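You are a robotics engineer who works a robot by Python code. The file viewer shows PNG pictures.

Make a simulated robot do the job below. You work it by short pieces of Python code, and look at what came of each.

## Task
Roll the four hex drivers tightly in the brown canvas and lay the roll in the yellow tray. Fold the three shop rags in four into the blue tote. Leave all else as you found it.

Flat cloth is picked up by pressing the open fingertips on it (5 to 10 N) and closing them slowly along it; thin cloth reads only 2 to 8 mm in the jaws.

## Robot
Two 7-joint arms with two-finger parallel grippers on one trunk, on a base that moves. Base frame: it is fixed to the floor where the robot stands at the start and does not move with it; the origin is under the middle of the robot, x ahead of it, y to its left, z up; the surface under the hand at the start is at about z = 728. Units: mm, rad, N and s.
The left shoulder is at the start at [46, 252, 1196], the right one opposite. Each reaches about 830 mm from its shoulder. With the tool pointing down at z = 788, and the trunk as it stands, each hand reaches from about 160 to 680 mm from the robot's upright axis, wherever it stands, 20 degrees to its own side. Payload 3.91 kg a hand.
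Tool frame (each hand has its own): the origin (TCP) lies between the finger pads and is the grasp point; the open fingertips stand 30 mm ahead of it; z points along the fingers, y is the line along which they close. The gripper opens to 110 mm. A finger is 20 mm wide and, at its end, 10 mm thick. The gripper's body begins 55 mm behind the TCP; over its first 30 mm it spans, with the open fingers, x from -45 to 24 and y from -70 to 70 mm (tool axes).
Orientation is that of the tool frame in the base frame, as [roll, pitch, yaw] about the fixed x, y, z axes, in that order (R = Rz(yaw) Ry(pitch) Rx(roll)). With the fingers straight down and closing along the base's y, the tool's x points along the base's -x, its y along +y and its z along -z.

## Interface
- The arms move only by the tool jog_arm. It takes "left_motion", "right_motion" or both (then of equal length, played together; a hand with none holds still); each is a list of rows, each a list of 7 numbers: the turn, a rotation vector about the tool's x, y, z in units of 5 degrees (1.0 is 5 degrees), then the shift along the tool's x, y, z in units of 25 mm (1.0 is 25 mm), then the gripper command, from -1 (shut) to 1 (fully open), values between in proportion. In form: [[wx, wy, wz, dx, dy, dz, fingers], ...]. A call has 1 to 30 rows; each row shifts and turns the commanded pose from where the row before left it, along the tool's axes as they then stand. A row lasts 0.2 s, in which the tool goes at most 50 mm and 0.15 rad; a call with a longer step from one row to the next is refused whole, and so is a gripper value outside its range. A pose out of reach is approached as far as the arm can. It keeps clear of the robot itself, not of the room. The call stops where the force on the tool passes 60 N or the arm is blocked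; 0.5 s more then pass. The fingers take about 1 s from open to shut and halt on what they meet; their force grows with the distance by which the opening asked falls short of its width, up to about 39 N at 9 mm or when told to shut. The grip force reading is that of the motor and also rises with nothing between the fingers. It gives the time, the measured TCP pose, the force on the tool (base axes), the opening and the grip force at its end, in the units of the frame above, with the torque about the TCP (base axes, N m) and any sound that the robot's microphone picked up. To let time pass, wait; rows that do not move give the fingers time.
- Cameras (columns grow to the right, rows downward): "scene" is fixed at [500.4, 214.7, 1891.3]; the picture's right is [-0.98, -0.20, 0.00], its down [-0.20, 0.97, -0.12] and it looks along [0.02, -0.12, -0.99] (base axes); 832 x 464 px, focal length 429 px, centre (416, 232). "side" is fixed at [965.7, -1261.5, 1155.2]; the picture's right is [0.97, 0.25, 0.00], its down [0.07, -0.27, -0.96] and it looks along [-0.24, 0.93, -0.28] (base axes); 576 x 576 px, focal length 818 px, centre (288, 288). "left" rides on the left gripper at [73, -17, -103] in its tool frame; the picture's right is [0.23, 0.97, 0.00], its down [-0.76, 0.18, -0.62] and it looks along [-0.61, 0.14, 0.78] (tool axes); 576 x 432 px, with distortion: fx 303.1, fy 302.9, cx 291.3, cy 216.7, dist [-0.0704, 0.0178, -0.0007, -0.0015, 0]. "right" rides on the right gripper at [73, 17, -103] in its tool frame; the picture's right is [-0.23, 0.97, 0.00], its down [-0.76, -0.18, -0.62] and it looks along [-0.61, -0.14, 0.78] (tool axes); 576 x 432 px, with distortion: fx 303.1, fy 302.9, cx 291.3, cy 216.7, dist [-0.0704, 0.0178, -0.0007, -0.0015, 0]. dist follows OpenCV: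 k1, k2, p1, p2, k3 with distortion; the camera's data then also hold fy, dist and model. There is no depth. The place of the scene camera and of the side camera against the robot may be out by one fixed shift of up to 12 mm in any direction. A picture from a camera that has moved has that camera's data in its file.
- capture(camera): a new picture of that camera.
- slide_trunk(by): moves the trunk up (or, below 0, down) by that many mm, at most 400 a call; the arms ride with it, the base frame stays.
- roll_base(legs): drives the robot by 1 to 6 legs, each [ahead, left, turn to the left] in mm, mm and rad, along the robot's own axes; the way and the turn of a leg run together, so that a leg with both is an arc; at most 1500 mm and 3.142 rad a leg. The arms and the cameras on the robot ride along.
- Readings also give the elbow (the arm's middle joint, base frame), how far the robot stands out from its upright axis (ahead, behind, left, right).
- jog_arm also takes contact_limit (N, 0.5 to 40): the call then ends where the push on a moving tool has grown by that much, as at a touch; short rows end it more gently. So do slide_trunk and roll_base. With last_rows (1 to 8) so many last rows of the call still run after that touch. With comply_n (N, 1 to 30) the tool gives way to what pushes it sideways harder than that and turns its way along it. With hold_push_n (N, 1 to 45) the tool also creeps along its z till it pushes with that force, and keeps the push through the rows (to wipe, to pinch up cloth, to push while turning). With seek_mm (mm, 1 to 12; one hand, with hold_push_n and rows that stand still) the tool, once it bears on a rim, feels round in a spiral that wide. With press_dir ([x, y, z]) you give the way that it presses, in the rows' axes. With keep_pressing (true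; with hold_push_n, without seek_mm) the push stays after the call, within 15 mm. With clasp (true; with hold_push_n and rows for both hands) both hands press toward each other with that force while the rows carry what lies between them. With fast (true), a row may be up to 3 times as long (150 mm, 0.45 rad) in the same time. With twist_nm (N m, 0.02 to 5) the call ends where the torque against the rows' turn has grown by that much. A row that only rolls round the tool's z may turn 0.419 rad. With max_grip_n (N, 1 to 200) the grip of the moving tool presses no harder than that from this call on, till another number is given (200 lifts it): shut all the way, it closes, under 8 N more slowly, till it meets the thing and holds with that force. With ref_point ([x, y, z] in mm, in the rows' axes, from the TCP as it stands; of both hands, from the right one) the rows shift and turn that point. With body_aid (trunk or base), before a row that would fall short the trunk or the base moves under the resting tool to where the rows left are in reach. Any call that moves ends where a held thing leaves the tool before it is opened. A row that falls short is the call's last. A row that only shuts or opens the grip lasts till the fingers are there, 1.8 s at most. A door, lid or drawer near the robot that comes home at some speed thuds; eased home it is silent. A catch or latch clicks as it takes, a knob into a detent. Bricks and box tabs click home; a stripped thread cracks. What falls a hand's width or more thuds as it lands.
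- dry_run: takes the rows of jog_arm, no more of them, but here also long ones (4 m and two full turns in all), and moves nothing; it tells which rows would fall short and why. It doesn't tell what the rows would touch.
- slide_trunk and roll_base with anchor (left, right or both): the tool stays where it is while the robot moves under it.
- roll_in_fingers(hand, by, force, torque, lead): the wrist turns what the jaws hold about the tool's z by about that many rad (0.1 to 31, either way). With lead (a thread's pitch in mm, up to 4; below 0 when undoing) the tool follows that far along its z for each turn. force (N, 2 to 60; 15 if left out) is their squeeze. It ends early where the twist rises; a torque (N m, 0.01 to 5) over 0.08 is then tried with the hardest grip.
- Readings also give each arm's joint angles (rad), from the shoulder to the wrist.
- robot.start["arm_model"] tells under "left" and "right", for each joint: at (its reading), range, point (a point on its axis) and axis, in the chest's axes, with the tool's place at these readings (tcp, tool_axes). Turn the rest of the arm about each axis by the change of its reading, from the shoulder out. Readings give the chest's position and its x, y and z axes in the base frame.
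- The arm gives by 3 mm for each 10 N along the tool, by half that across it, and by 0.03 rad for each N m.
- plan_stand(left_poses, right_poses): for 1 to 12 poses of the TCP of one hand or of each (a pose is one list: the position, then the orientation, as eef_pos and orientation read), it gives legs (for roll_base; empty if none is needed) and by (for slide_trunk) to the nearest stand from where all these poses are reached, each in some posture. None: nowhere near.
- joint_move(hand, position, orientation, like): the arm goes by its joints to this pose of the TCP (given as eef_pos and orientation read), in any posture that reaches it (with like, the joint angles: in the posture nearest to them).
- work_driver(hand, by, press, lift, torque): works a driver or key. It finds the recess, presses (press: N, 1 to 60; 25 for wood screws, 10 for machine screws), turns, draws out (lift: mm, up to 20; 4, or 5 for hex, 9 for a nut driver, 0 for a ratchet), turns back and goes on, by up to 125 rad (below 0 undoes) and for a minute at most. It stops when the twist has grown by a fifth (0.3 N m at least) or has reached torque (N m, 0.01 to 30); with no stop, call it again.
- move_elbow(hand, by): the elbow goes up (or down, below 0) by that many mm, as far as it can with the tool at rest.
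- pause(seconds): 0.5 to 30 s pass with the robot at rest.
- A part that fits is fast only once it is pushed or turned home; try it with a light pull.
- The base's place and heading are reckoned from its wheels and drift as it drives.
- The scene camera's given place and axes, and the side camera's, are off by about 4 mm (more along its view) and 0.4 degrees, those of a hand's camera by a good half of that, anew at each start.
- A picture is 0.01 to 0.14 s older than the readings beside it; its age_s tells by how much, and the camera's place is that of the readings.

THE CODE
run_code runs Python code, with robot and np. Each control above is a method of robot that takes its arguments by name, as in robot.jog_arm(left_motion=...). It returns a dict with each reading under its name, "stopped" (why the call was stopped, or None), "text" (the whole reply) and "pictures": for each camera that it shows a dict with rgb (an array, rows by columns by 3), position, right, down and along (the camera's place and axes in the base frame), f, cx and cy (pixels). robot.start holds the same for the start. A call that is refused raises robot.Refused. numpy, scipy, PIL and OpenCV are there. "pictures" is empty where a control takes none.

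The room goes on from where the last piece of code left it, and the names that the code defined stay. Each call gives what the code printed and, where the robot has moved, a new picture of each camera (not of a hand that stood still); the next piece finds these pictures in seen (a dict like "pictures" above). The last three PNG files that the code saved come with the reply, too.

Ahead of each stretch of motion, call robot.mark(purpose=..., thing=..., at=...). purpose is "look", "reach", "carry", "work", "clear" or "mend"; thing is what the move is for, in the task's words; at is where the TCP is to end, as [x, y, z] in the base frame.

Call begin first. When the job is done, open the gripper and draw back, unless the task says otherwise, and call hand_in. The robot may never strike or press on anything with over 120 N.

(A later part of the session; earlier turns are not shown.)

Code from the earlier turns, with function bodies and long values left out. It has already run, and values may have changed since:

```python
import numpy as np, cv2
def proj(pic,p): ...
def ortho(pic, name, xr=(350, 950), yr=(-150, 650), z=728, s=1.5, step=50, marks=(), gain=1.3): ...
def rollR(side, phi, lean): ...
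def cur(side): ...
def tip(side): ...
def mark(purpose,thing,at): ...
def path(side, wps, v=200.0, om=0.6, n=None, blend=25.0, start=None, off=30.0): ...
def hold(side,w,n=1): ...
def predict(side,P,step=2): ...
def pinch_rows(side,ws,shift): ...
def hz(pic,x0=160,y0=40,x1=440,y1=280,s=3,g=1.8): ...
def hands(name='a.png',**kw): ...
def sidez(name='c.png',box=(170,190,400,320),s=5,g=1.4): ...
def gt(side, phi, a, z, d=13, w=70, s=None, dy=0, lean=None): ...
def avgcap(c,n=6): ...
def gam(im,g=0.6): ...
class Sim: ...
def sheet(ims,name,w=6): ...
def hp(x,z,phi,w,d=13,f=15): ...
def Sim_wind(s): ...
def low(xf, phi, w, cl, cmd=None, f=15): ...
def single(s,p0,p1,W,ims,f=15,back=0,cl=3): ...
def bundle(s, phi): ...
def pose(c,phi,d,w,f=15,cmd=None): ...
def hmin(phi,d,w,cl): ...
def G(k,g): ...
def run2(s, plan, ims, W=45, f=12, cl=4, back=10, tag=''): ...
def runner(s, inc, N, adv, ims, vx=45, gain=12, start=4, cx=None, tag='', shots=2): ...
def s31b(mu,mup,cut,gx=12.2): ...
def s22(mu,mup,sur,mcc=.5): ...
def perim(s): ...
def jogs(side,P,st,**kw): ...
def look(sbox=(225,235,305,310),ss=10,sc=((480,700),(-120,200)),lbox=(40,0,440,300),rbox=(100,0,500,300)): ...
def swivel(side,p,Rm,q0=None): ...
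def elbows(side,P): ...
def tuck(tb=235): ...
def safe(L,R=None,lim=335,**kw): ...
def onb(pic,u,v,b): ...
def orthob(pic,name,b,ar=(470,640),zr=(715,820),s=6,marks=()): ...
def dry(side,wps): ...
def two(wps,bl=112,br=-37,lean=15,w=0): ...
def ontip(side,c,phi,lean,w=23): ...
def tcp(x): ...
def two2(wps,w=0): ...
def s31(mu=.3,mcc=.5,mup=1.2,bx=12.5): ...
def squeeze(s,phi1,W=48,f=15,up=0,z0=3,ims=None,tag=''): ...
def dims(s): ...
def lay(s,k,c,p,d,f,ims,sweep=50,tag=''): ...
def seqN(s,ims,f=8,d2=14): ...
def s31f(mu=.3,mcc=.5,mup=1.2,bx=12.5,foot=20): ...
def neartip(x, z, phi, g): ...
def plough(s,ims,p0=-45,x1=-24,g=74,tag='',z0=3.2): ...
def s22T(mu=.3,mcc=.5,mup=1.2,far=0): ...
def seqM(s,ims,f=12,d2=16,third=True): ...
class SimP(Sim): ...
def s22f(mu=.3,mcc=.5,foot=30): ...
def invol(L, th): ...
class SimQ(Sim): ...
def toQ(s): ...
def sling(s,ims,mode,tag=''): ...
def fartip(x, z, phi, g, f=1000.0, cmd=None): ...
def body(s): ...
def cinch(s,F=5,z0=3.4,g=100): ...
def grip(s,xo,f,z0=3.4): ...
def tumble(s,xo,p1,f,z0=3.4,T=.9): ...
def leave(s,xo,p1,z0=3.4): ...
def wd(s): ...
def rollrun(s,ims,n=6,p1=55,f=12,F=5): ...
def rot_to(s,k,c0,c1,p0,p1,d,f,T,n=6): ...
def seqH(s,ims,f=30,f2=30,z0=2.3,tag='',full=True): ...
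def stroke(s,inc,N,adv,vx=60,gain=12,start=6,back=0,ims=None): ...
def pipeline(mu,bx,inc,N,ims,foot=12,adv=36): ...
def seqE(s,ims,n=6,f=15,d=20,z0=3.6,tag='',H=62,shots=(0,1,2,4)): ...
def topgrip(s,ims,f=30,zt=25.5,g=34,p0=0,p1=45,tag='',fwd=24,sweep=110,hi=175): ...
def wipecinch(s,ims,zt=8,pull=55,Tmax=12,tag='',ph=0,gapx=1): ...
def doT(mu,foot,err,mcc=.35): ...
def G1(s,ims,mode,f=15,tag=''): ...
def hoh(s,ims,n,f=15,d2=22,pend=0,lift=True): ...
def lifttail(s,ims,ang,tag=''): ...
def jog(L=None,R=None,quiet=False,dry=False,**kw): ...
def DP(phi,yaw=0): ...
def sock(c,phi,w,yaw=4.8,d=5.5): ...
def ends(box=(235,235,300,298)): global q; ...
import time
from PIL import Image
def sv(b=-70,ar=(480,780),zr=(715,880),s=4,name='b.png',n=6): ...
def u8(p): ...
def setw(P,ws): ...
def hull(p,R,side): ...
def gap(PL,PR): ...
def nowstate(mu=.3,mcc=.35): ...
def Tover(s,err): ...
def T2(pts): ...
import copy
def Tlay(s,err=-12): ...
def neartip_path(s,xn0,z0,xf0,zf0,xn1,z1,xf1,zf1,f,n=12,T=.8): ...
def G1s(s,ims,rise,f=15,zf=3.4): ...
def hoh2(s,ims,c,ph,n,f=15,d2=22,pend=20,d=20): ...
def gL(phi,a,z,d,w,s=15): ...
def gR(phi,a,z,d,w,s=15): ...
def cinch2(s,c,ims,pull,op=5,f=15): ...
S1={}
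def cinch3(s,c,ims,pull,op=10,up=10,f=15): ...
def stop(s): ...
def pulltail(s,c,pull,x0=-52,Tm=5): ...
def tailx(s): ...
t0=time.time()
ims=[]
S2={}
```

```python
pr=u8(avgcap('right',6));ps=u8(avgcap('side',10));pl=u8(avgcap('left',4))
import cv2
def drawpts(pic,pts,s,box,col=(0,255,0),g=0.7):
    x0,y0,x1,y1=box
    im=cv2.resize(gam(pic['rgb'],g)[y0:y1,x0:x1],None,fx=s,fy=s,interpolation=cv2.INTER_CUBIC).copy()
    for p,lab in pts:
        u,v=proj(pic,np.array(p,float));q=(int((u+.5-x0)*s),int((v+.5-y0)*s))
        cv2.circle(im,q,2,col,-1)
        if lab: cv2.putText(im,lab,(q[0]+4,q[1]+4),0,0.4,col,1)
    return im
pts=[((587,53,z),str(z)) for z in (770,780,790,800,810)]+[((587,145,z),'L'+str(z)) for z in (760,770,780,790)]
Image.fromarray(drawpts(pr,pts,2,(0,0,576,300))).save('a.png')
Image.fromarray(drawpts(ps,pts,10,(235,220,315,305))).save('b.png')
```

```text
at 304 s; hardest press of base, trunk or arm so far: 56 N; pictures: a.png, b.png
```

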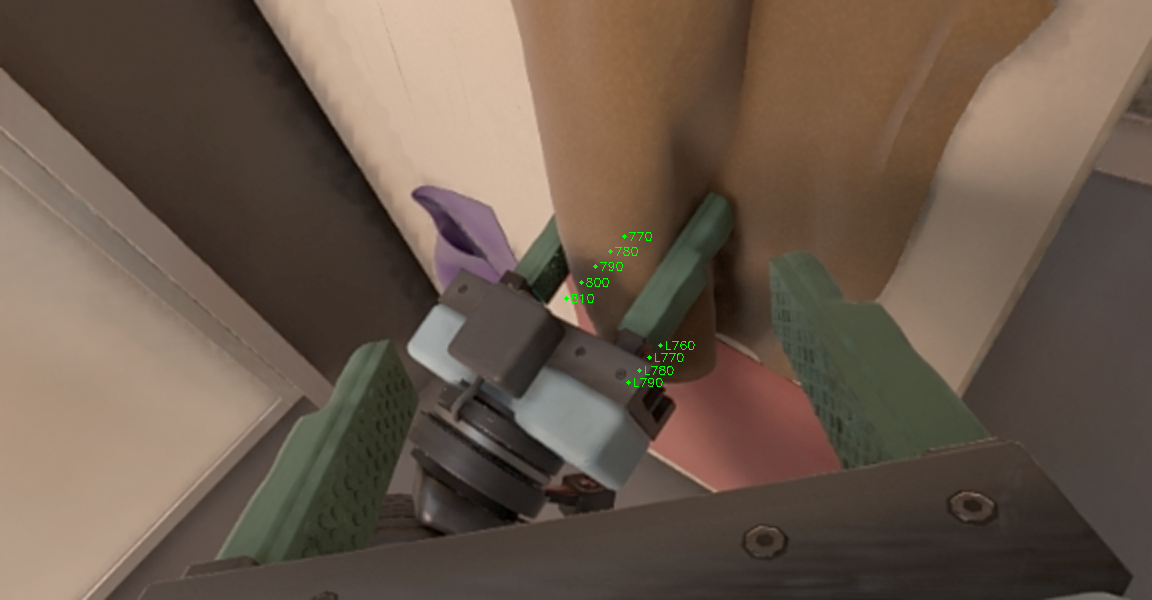

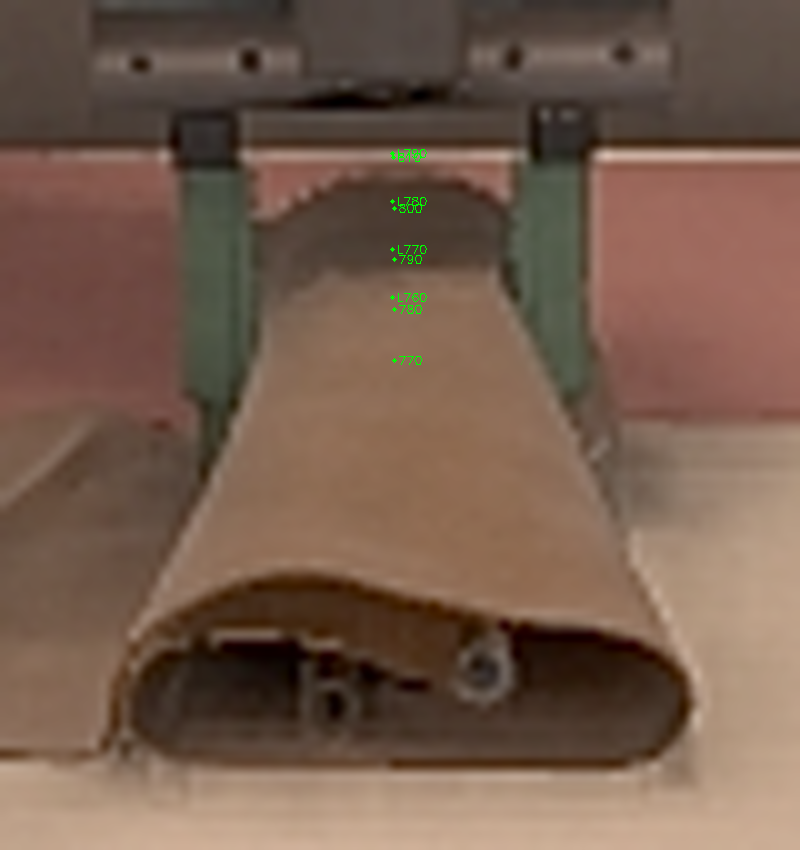

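```python
def second(s,ims,c,wipe,f=15,d2=22,pend=20,wo=98,off=3,rot=0,tag=''):
    d=20;c0=c+1j*d;x=c0.real;c1=complex(x,68)
    s.go(.3,A=pose(c0+15j,0,d,0,f));rot_to(s,0,c0+15j,c1,0,45,d,f,.4);s.go(.1,A=pose(c1,45,d,0,f))
    cc=s.c.mean();upv=np.exp(1j*np.pi/4);ce=cc+off*upv
    s.H[1,:6]=(*pose(ce,-45+rot,-45,wo)[:3],wo,wo,f);s.Hv[:]=0;s.go(.4,B=pose(ce,-45+rot,d2+wipe,wo,f));ims.append(s.img(x,tag+' in'))
    for m in range(1,7):
        u=m/6;s.go(.08,B=pose(ce+(cc-ce)*u,-45+rot*(1-u),d2+wipe*(1-u),wo+(54-wo)*u,f))
    s.go(.25,B=pose(cc,-45,d2,0,f));ims.append(s.img(x,'closed'))
    w=s.H[0,3]+30;s.go(.25,A=pose(c1,45,d,w,f));s.go(.3,A=pose(c1,45,-45,w,f));s.H[0,0]=1000
    c=complex(x,66);rot_to(s,1,cc,c,-45,pend,d2,f,.5);s.go(.3,B=pose(c+25j,pend,d2,0,f));s.go(.4);ims.append(s.img(x,'hang'))
    return x
def laydown(s,ims,x,k=1,pend=20,d2=22,f=15,sw=1.3):
    end=91-s.x[-1].imag-26;cz=complex(x-15-sw*max(end,0),max(91-(s.c.imag.min()-16.5),hmin(pend,d2,s.H[k,3]+10,2)))
    s.go(.4,**G(k,pose(complex(x,min(91,91-s.x[-1].imag+10)),pend,d2,0,f)));s.go(.8,**G(k,pose(cz,pend,d2,0,f)));w=s.H[k,3]+30
    s.go(.4,**G(k,pose(cz,pend,d2,w,f)));s.go(.3,**G(k,pose(cz,pend,-60,w,f)));s.H[k,0]=1000;s.go(.3);ims.append(s.img(s.c.real.mean(),dims(s)))
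t0=time.time();ims=[];S3={}
for mu,mcc in ((.3,.35),(.15,.2),(.2,.5)):
    s=nowstate(mu,mcc);Tlay(s,-42);c,ph=G1s(s,[],0);S3[mu]=(s,c)
    for wipe in (0,20):
        q=copy.deepcopy(s);x=second(q,ims,c,wipe,tag=f'w{wipe}');laydown(q,ims,x);print(mu,wipe,dims(q),round(time.time()-t0))
sheet(ims,'a.png',4)
```

```text
0.3 0 101x46 P243 17
0.3 20 129x53 P296 26
0.15 0 114x60 P279 42
0.15 20 119x40 P268 55
0.2 0 86x50 P219 72
0.2 20 84x44 P211 86
at 304 s; hardest press of base, trunk or arm so far: 56 N; pictures: a.png
```

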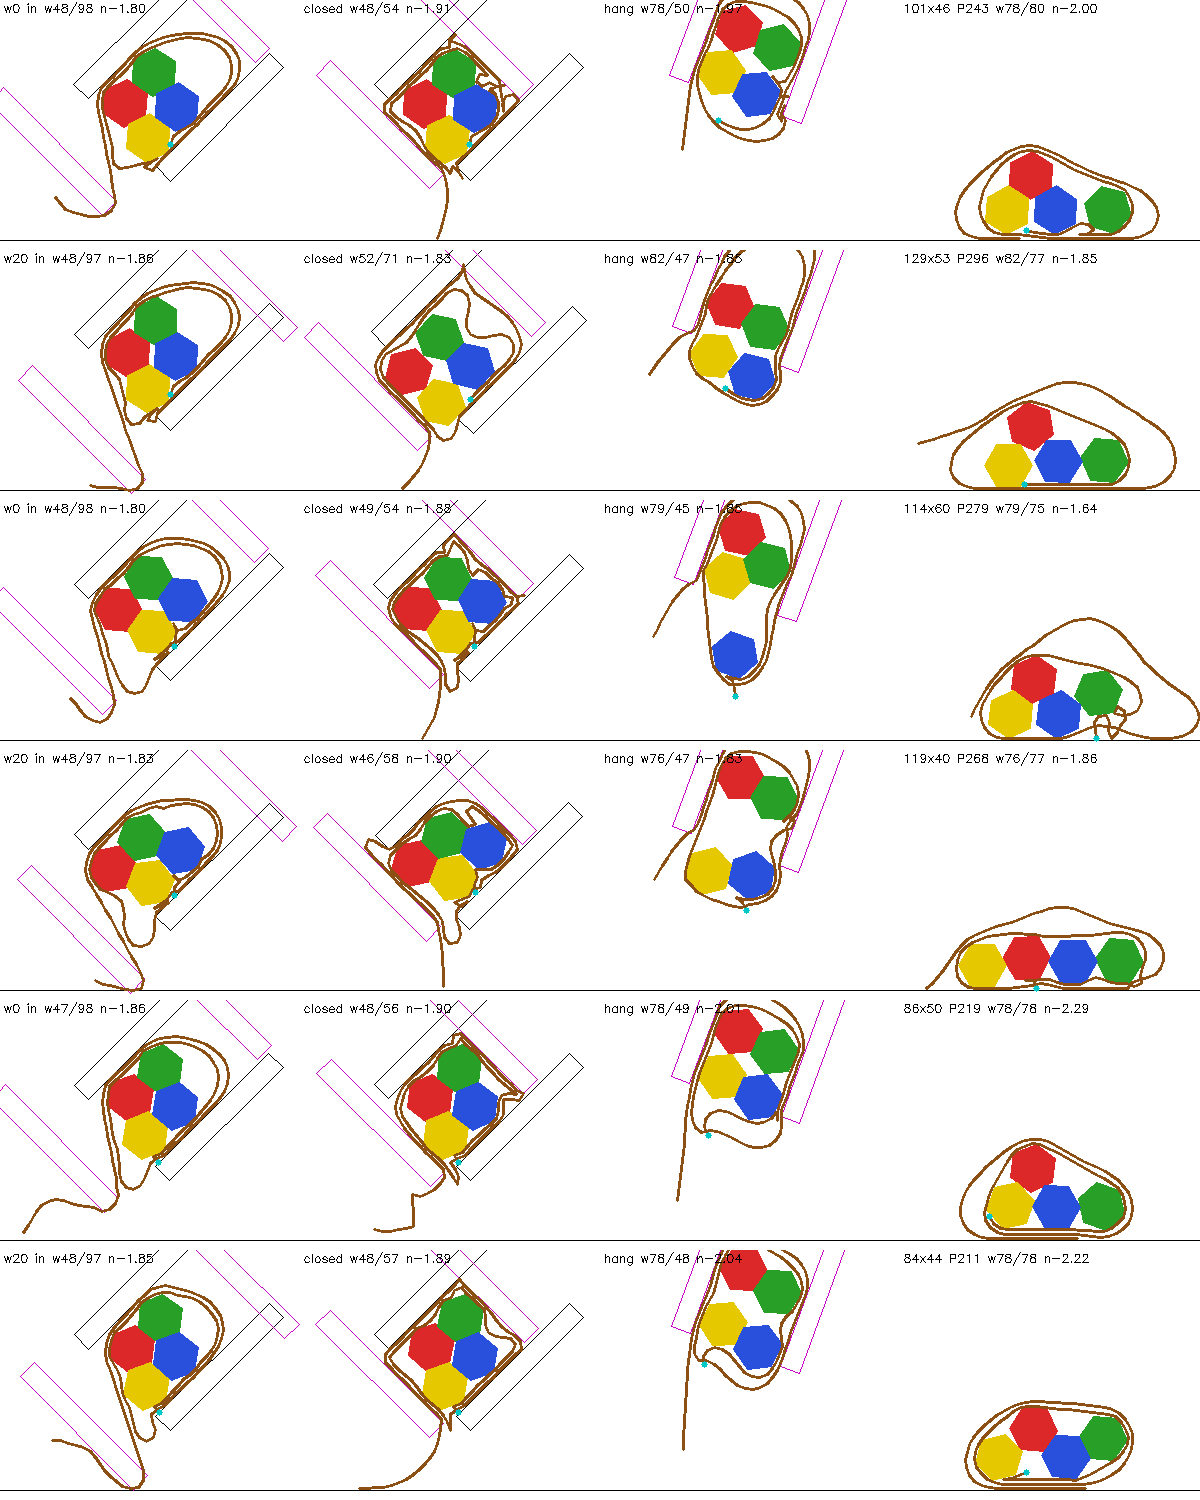

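```python
def wipeb(s,c,op=22,up=30,sh=11):
    q=copy.deepcopy(s);x=c.real;w=q.H[0,3]+op
    q.go(.25,A=(x,3.4,0,w,15));q.go(.3,A=(x,up,0,w,15));q.go(.2,A=(x+sh-1,up,0,w,15))
    q.go(.5,A=(x+sh,4,0,w,15));xn=x+sh-w/2
    neartip_path(q,xn,4,xn+w,4,xn,3.4,xn+52,3.4,15,n=4,T=.3);q.go(.3,A=(xn+26,3.4,0,0,15));stop(q)
    return q,complex(xn+26,3.4)
t0=time.time();ims=[];S4={}
for mu in S3:
    s,c=S3[mu];ims.append(s.img(c.real,'G1'))
    q,c2=wipeb(s,c,26,36,12);S4[mu]=(copy.deepcopy(q),c2);ims.append(q.img(c2.real,'wiped'))
    x=second(q,ims,c2,0,wo=76,off=0,tag='');laydown(q,ims,x);print(mu,dims(q),round(time.time()-t0))
sheet(ims,'a.png',6)
```

```text
0.3 85x50 P220 15
0.15 92x51 P233 32
0.2 131x47 P295 47
at 304 s; hardest press of base, trunk or arm so far: 56 N; pictures: a.png
```

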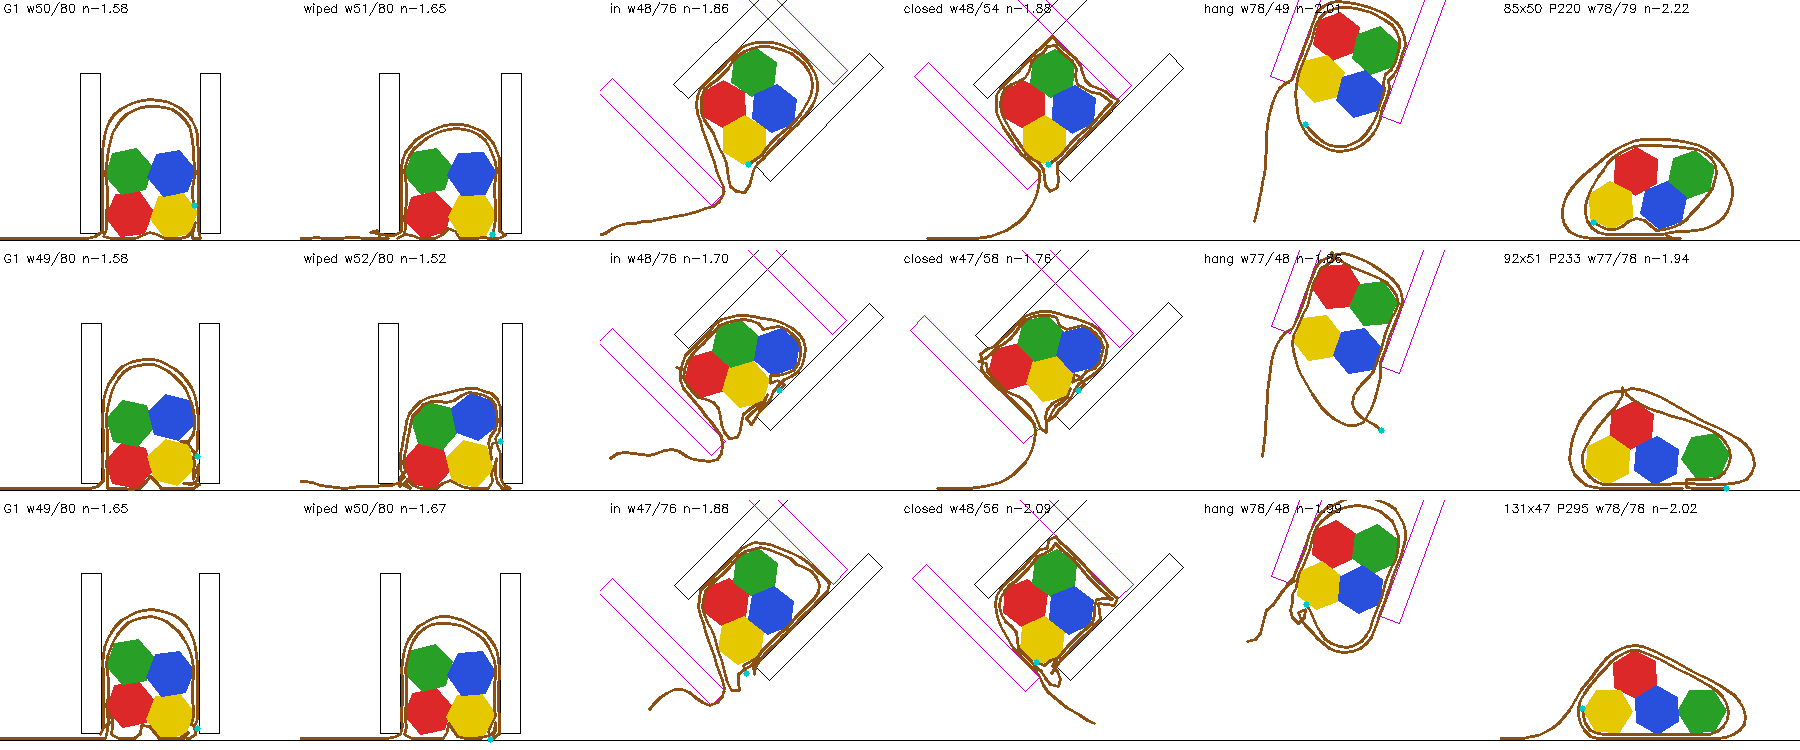

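```python
def F_(s,c,ims,bn=12,bf=5,up=30,Tt=.3,extra=6,show_=True):
    q=copy.deepcopy(s);x=c.real;w0=q.H[0,3];xn=x-w0/2-bn;xf=x+w0/2+bf;w=xf-xn;xc=(xn+xf)/2
    stop(q);i=int(np.argmin(abs(q.x[80:]-complex(x-62,1))))+80;p=complex(q.x[i].real,1.2);q.pin=(i,p)
    q.go(.25,A=(xc,3.4,0,w,15));q.go(.3,A=(xc,up,0,w,15));stop(q)
    if show_: ims.append(q.img(x,'up'))
    for m in range(1,20):
        q.pull(i,[p-4*m],v=60)
        if q.T>Tt: break
    ims.append(q.img(x,f'pull {4*m}'));p=p-4*m
    r=abs(complex(xn,up)-p)
    for k in range(1,9):
        z=up+(3.4-up)*k/8;xk=xn+(bn-3)*k/8
        px=xk-np.sqrt(max((r+extra*k/8)**2-(z-1.2)**2,0)) if False else None
        # keep the length from the stack's top corner round the pad's tip to the pin
        top=complex(x-22,47);L0=abs(complex(xn,up)-top)+r
        rr=L0+extra*k/8-abs(complex(xk,z)-top);px=xk-np.sqrt(max(rr**2-(z-1.2)**2,1))
        q.pin=(i,complex(px,1.2));q.go(.06,A=((xk+xf)/2,z,0,xf-xk,15))
    xk=xn+bn-3;q.pin=None
    if show_: ims.append(q.img(x,'down'))
    q.go(.35,A=((xk+xf)/2,3.4,0,0,15));stop(q);ims.append(q.img(x,'grip'))
    return q,complex((xk+xf)/2,3.4)
t0=time.time();ims=[];S5={}
for mu in S3:
    s,c=S3[mu];q,c2=F_(s,c,ims,bn=16,bf=6,up=34);S5[mu]=(copy.deepcopy(q),c2)
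    tmp=[];x=second(q,tmp,c2,0,wo=76,off=0,tag='');ims+=tmp[1:2];laydown(q,ims,x);print(mu,dims(q),round(time.time()-t0))
sheet(ims,'a.png',6)
```

```text
0.3 70x49 P204 27
0.15 121x69 P317 42
0.2 79x49 P217 61
at 304 s; hardest press of base, trunk or arm so far: 56 N; pictures: a.png
```

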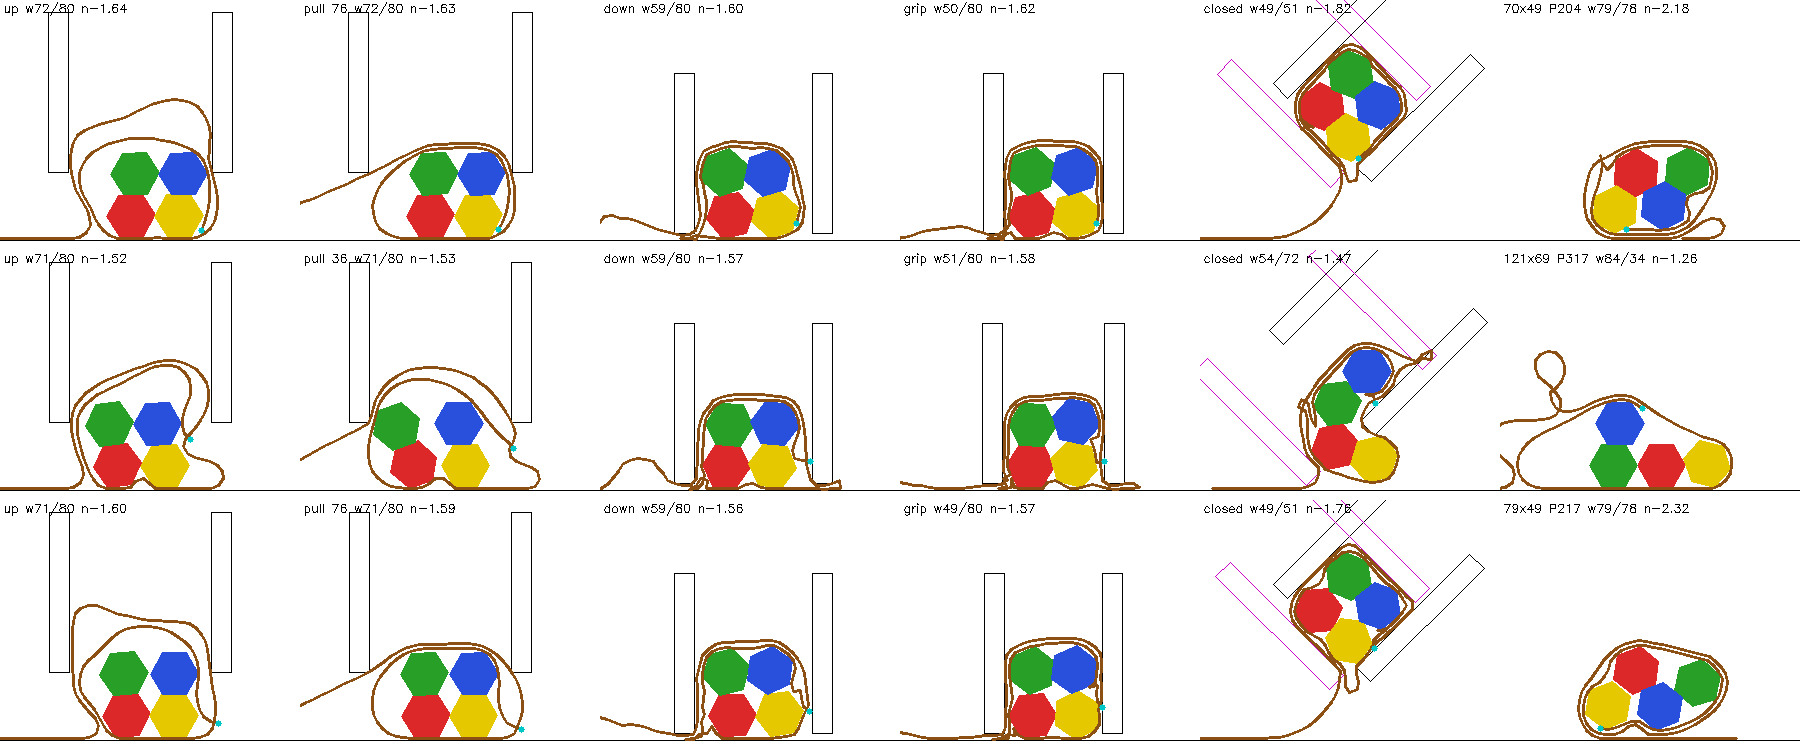

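```python
def boxpts(c,h,st=8):
    g=[np.linspace(c[i]-h[i],c[i]+h[i],max(2,int(2*h[i]/st)+1)) for i in range(3)]
    X=np.stack(np.meshgrid(*g,indexing='ij'),-1).reshape(-1,3)
    m=(np.abs(np.abs(X-np.array(c))-np.array(h))<1e-6).any(1);return X[m]
def hull(p,R,side,w=0):
    S=[boxpts((-10.5,0,-70),(34.5,57,15)),boxpts((0,0,-150),(38,38,65),14),boxpts((73,-17 if side=='left' else 17,-108),(18,22,18),12)]
    for sg in (1,-1):
        S+=[boxpts((0,sg*(w/2+5),16),(10,5,14),5),boxpts((0,sg*(w/2+6.5),-22),(10,6.5,24),6),boxpts((0,sg*(w/2+7),-55),(12,8,9),8)]
    return p+np.vstack(S)@R.T
from scipy.spatial import cKDTree
def gap(PL,PR,wl=None,wr=None):
    out=[]
    for (p,R,a),(q,S,b_) in zip(PL,PR):
        A=hull(p,R,'left',a if wl is None else wl);B=hull(q,S,'right',b_ if wr is None else wr)
        out.append(cKDTree(A).query(B)[0].min())
    return np.round(out)
def lowest(P,side):
    out=[]
    for p,R,w_ in P:
        H=hull(p,R,side,w_);H=H[H[:,0]>438];out.append(H[:,2].min() if len(H) else 999)
    return np.round(out,1)
def tcpof(wp): return (wp[0]-30*wp[1][:,2],wp[1],wp[2])
Rp=rollR('right',-38,20)
cL=cur('left')
for a in (530,520,490,460):
    q=tcpof((np.array([a,36,737.]),Rp,0));H=hull(q[0],Rp,'right',0);i=H[:,2].argmin()
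    print(a,gap([(cL[0],cL[1],49)],[q]),gap([(cL[0]+np.array([-2,0,0]),cL[1],78)],[q]),lowest([q],'right'),H[i].round(1),'body low',H[:400,2].min().round())
```

```text
530 [13.] [4.] [728.1] [524.2  26.6 728.1] body low 758.0
520 [22.] [14.] [728.1] [514.2  26.6 728.1] body low 758.0
490 [52.] [43.] [728.1] [484.2  26.6 728.1] body low 758.0
460 [81.] [72.] [728.1] [454.2  26.6 728.1] body low 758.0
at 304 s; hardest press of base, trunk or arm so far: 56 N; pictures: none, as the robot has not moved
```

```python
mark('reach','brown canvas tail',(503,32,759))
PR=path('right',[(np.array([505,15,800.]),rollR('right',-42,21),20),(np.array([519,41,742.]),Rp,0)],v=110,blend=15)
PR=setw(PR,[70,45,25,10]+[0]*(len(PR)-4))
print(len(PR),gap(hold('left',49,len(PR)),PR),lowest(PR,'right'))
r=jog(R=PR,quiet=True)
dn=(cur('right')[1].T@np.array([0,0,-1.])).tolist()
r=jog(R=hold('right',0,2),hold_push_n=5,press_dir=dn,keep_pressing=True)
sv(ar=(430,690),zr=(715,880))
```

```text
8 [45. 31. 19. 25. 38. 37. 27. 23.] [813.5 807.  798.5 788.  774.9 758.2 741.5 733.1]
t 306.7 stopped: None
  right tip [518.7  40.6 738. ] z [ 0.58  0.34 -0.74] w 0.0 gf 30.2 F [-0.5  0.1  0.2] elb [ 438. -335.  956.] q [ 1.12 -0.11 -1.8   1.54  0.04 -1.28  0.25]
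at 307 s; hardest press of base, trunk or arm so far: 56 N; pictures: scene, right, side, b.png
```

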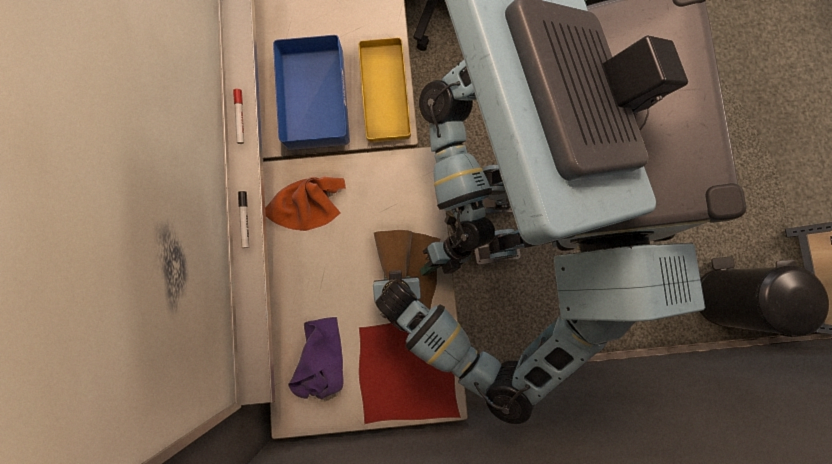

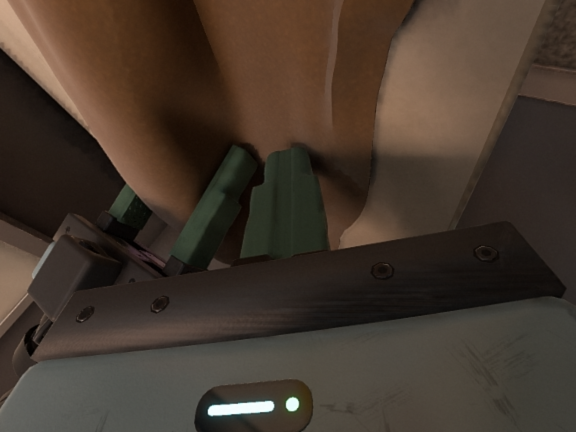

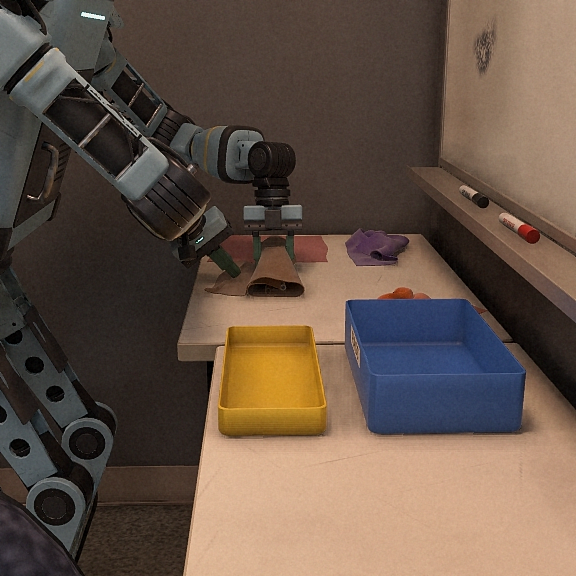

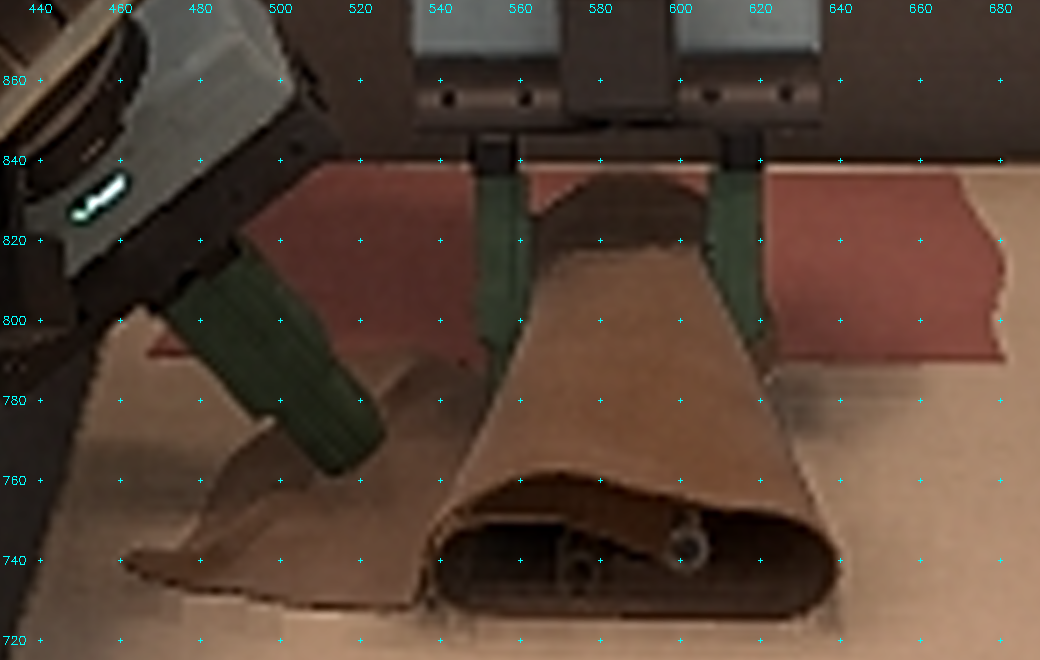

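```python
mark('work','brown canvas tail',(501,30,757))
r=jog(R=hold('right',0,4),hold_push_n=5,press_dir=dn,keep_pressing=True)
mark('work','brown canvas roll',(589,62,767))
p0,R0=cur('left')
r=jog(L=[(p0+np.array([-0.5,0,0]),R0,55),(p0+np.array([-1,0,0]),R0,61)])
print(r['right_ft_force'],tip('right'))
sv(ar=(430,690),zr=(715,880))
```

```text
t 307.7 stopped: None
  right tip [519.1  41.4 734.5] z [ 0.58  0.34 -0.74] w 0.0 gf 29.4 F [-0.  -0.4  4.3] elb [ 436. -334.  954.] q [ 1.12 -0.11 -1.81  1.52  0.04 -1.27  0.25]
t 318.3 stopped: None
  left tip [589.3  57.2 736.7] z [ 0.01 -0.21 -0.98] w 61.6 gf 0.1 F [ 0.7  0.4 -0.2] elb [359. 309. 976.] q [ 0.87  0.74 -0.92  1.79  0.99 -1.4  -0.77]
[-0.1, -1.2, 5.0] [519.1480097   41.45338719 734.48451592]
at 318 s; hardest press of base, trunk or arm so far: 56 N; pictures: scene, right, left, side, b.png
```

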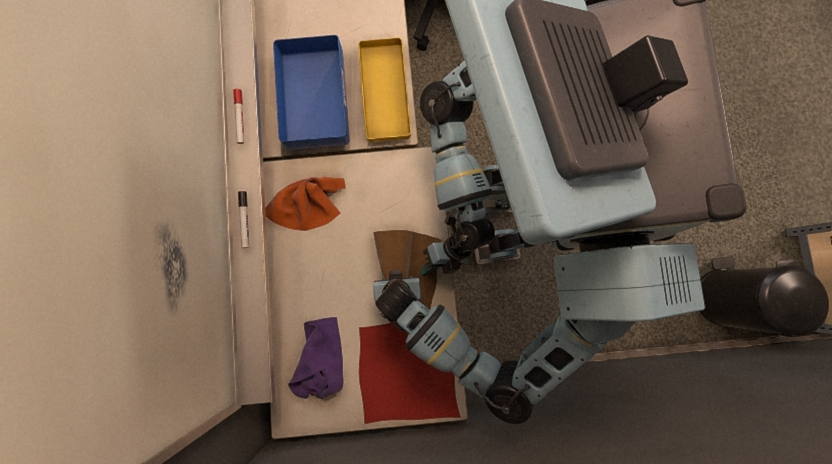

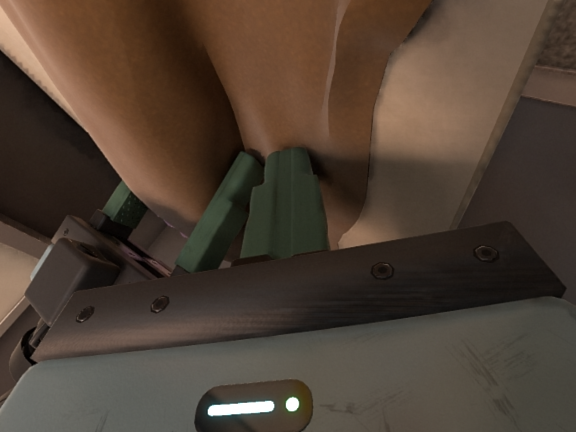

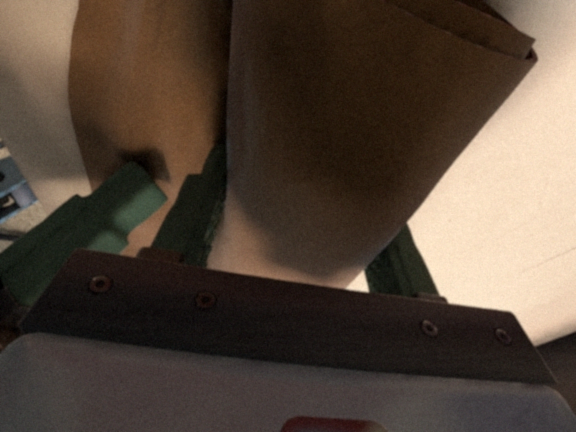

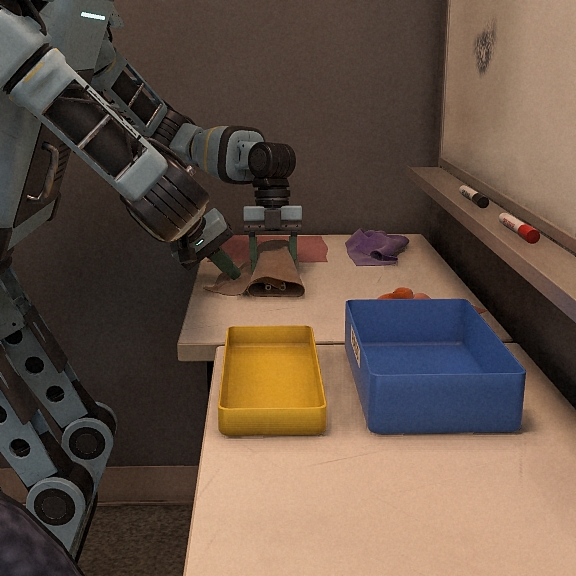

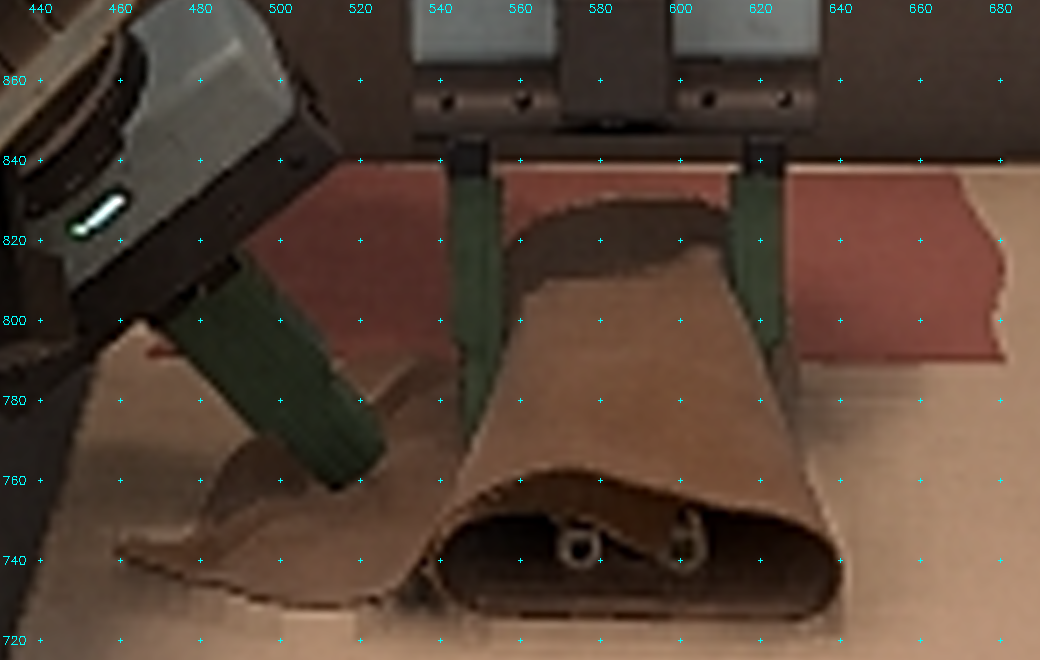

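```python
p0,R0=cur('left')
zt=R0[:,2]
P=[(p0+np.array([-1.2,0,2]),R0,72),(p0+np.array([-2.5,0,4]),R0,81)]+[(p0+np.array([-2.5,0,0])-zt*h,R0,81) for h in (14,24,29)]
print(gap(P,hold('right',0,5)))
r=jog(L=P,quiet=True)
mark('work','brown canvas tail',(466,31,757))
p1,R1=cur('right')
P=[(p1+np.array([-d,0,0]),R1,0) for d in (4,11,19,27,33,35)]
r=jog(R=P,hold_push_n=5,press_dir=dn,keep_pressing=True)
sv(ar=(430,690),zr=(715,880))
```

```text
[16. 10. 14. 21. 24.]
t 321.3 stopped: None
  right tip [485.3  41.3 734.5] z [ 0.58  0.35 -0.74] w 0.0 gf 30.2 F [0.9 0.3 4.7] elb [ 424. -333.  944.] q [ 1.07 -0.12 -1.84  1.58 -0.02 -1.34  0.28]
at 321 s; hardest press of base, trunk or arm so far: 56 N; pictures: scene, right, left, side, b.png
```

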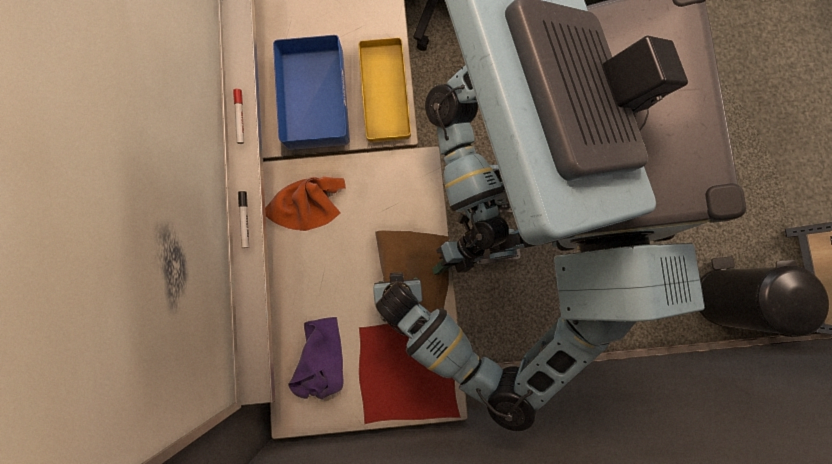

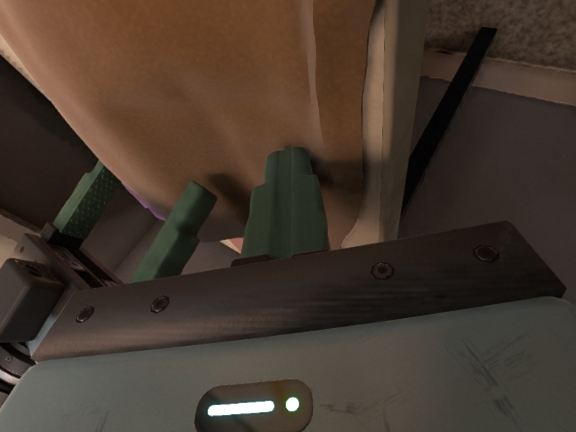

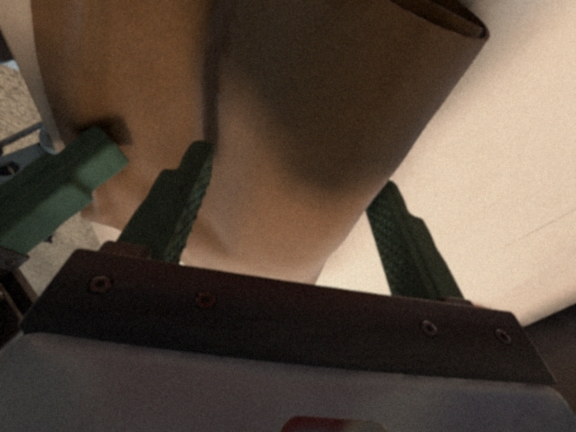

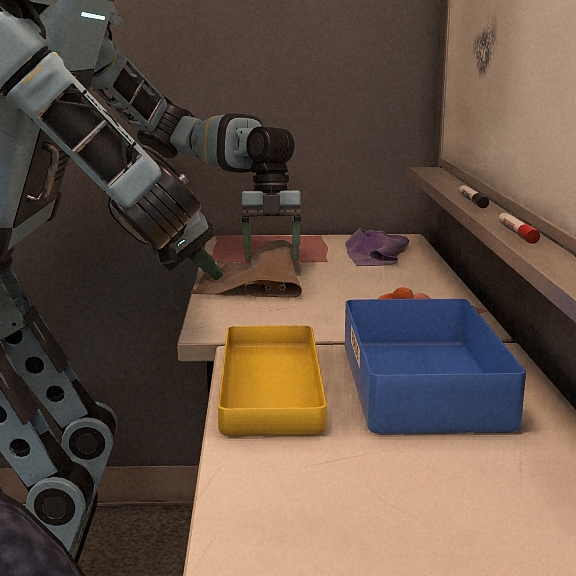

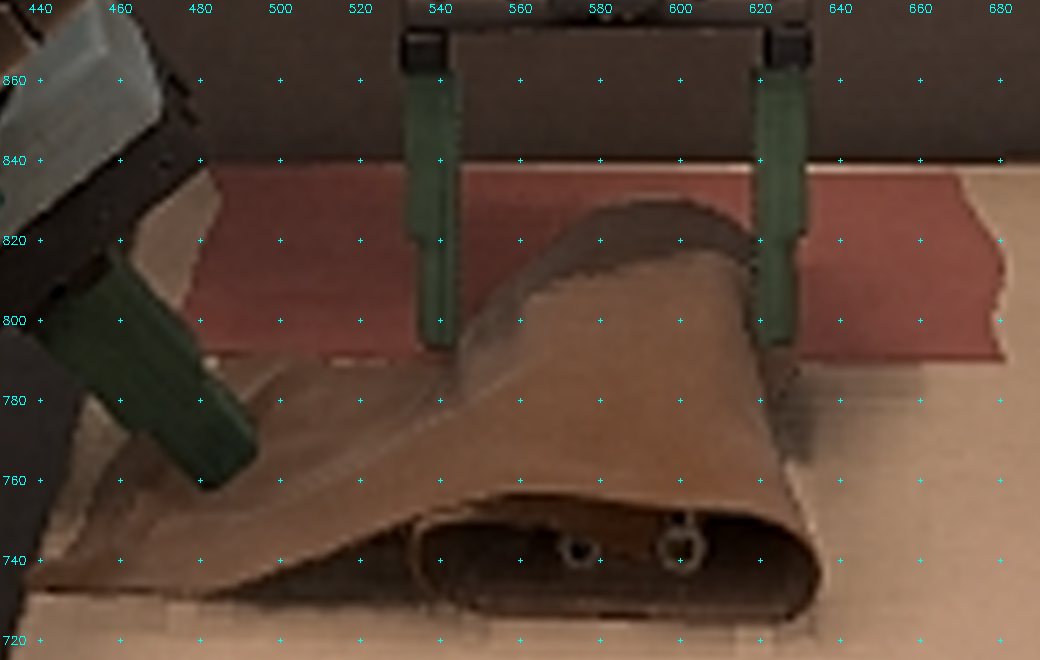

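```python
mark('work','brown canvas tail',(449,31,757))
p1,R1=cur('right')
P=[(p1+np.array([-d,0,0]),R1,0) for d in (4,10,16,19)]
r=jog(R=P,hold_push_n=5,press_dir=dn,keep_pressing=True)
sv(ar=(410,670),zr=(715,880))
pc=u8(avgcap('scene',6)); ortho(pc,'a.png',xr=(410,700),yr=(-130,210),z=745,s=3,step=20,gain=1.6)
```

```text
t 322.6 stopped: None
  right tip [466.1  41.3 734.6] z [ 0.58  0.34 -0.74] w 0.0 gf 29.9 F [1.3 0.5 5. ] elb [ 416. -330.  938.] q [ 1.04 -0.13 -1.85  1.6  -0.04 -1.38  0.29]
at 323 s; hardest press of base, trunk or arm so far: 56 N; pictures: scene, right, side, b.png, a.png
```

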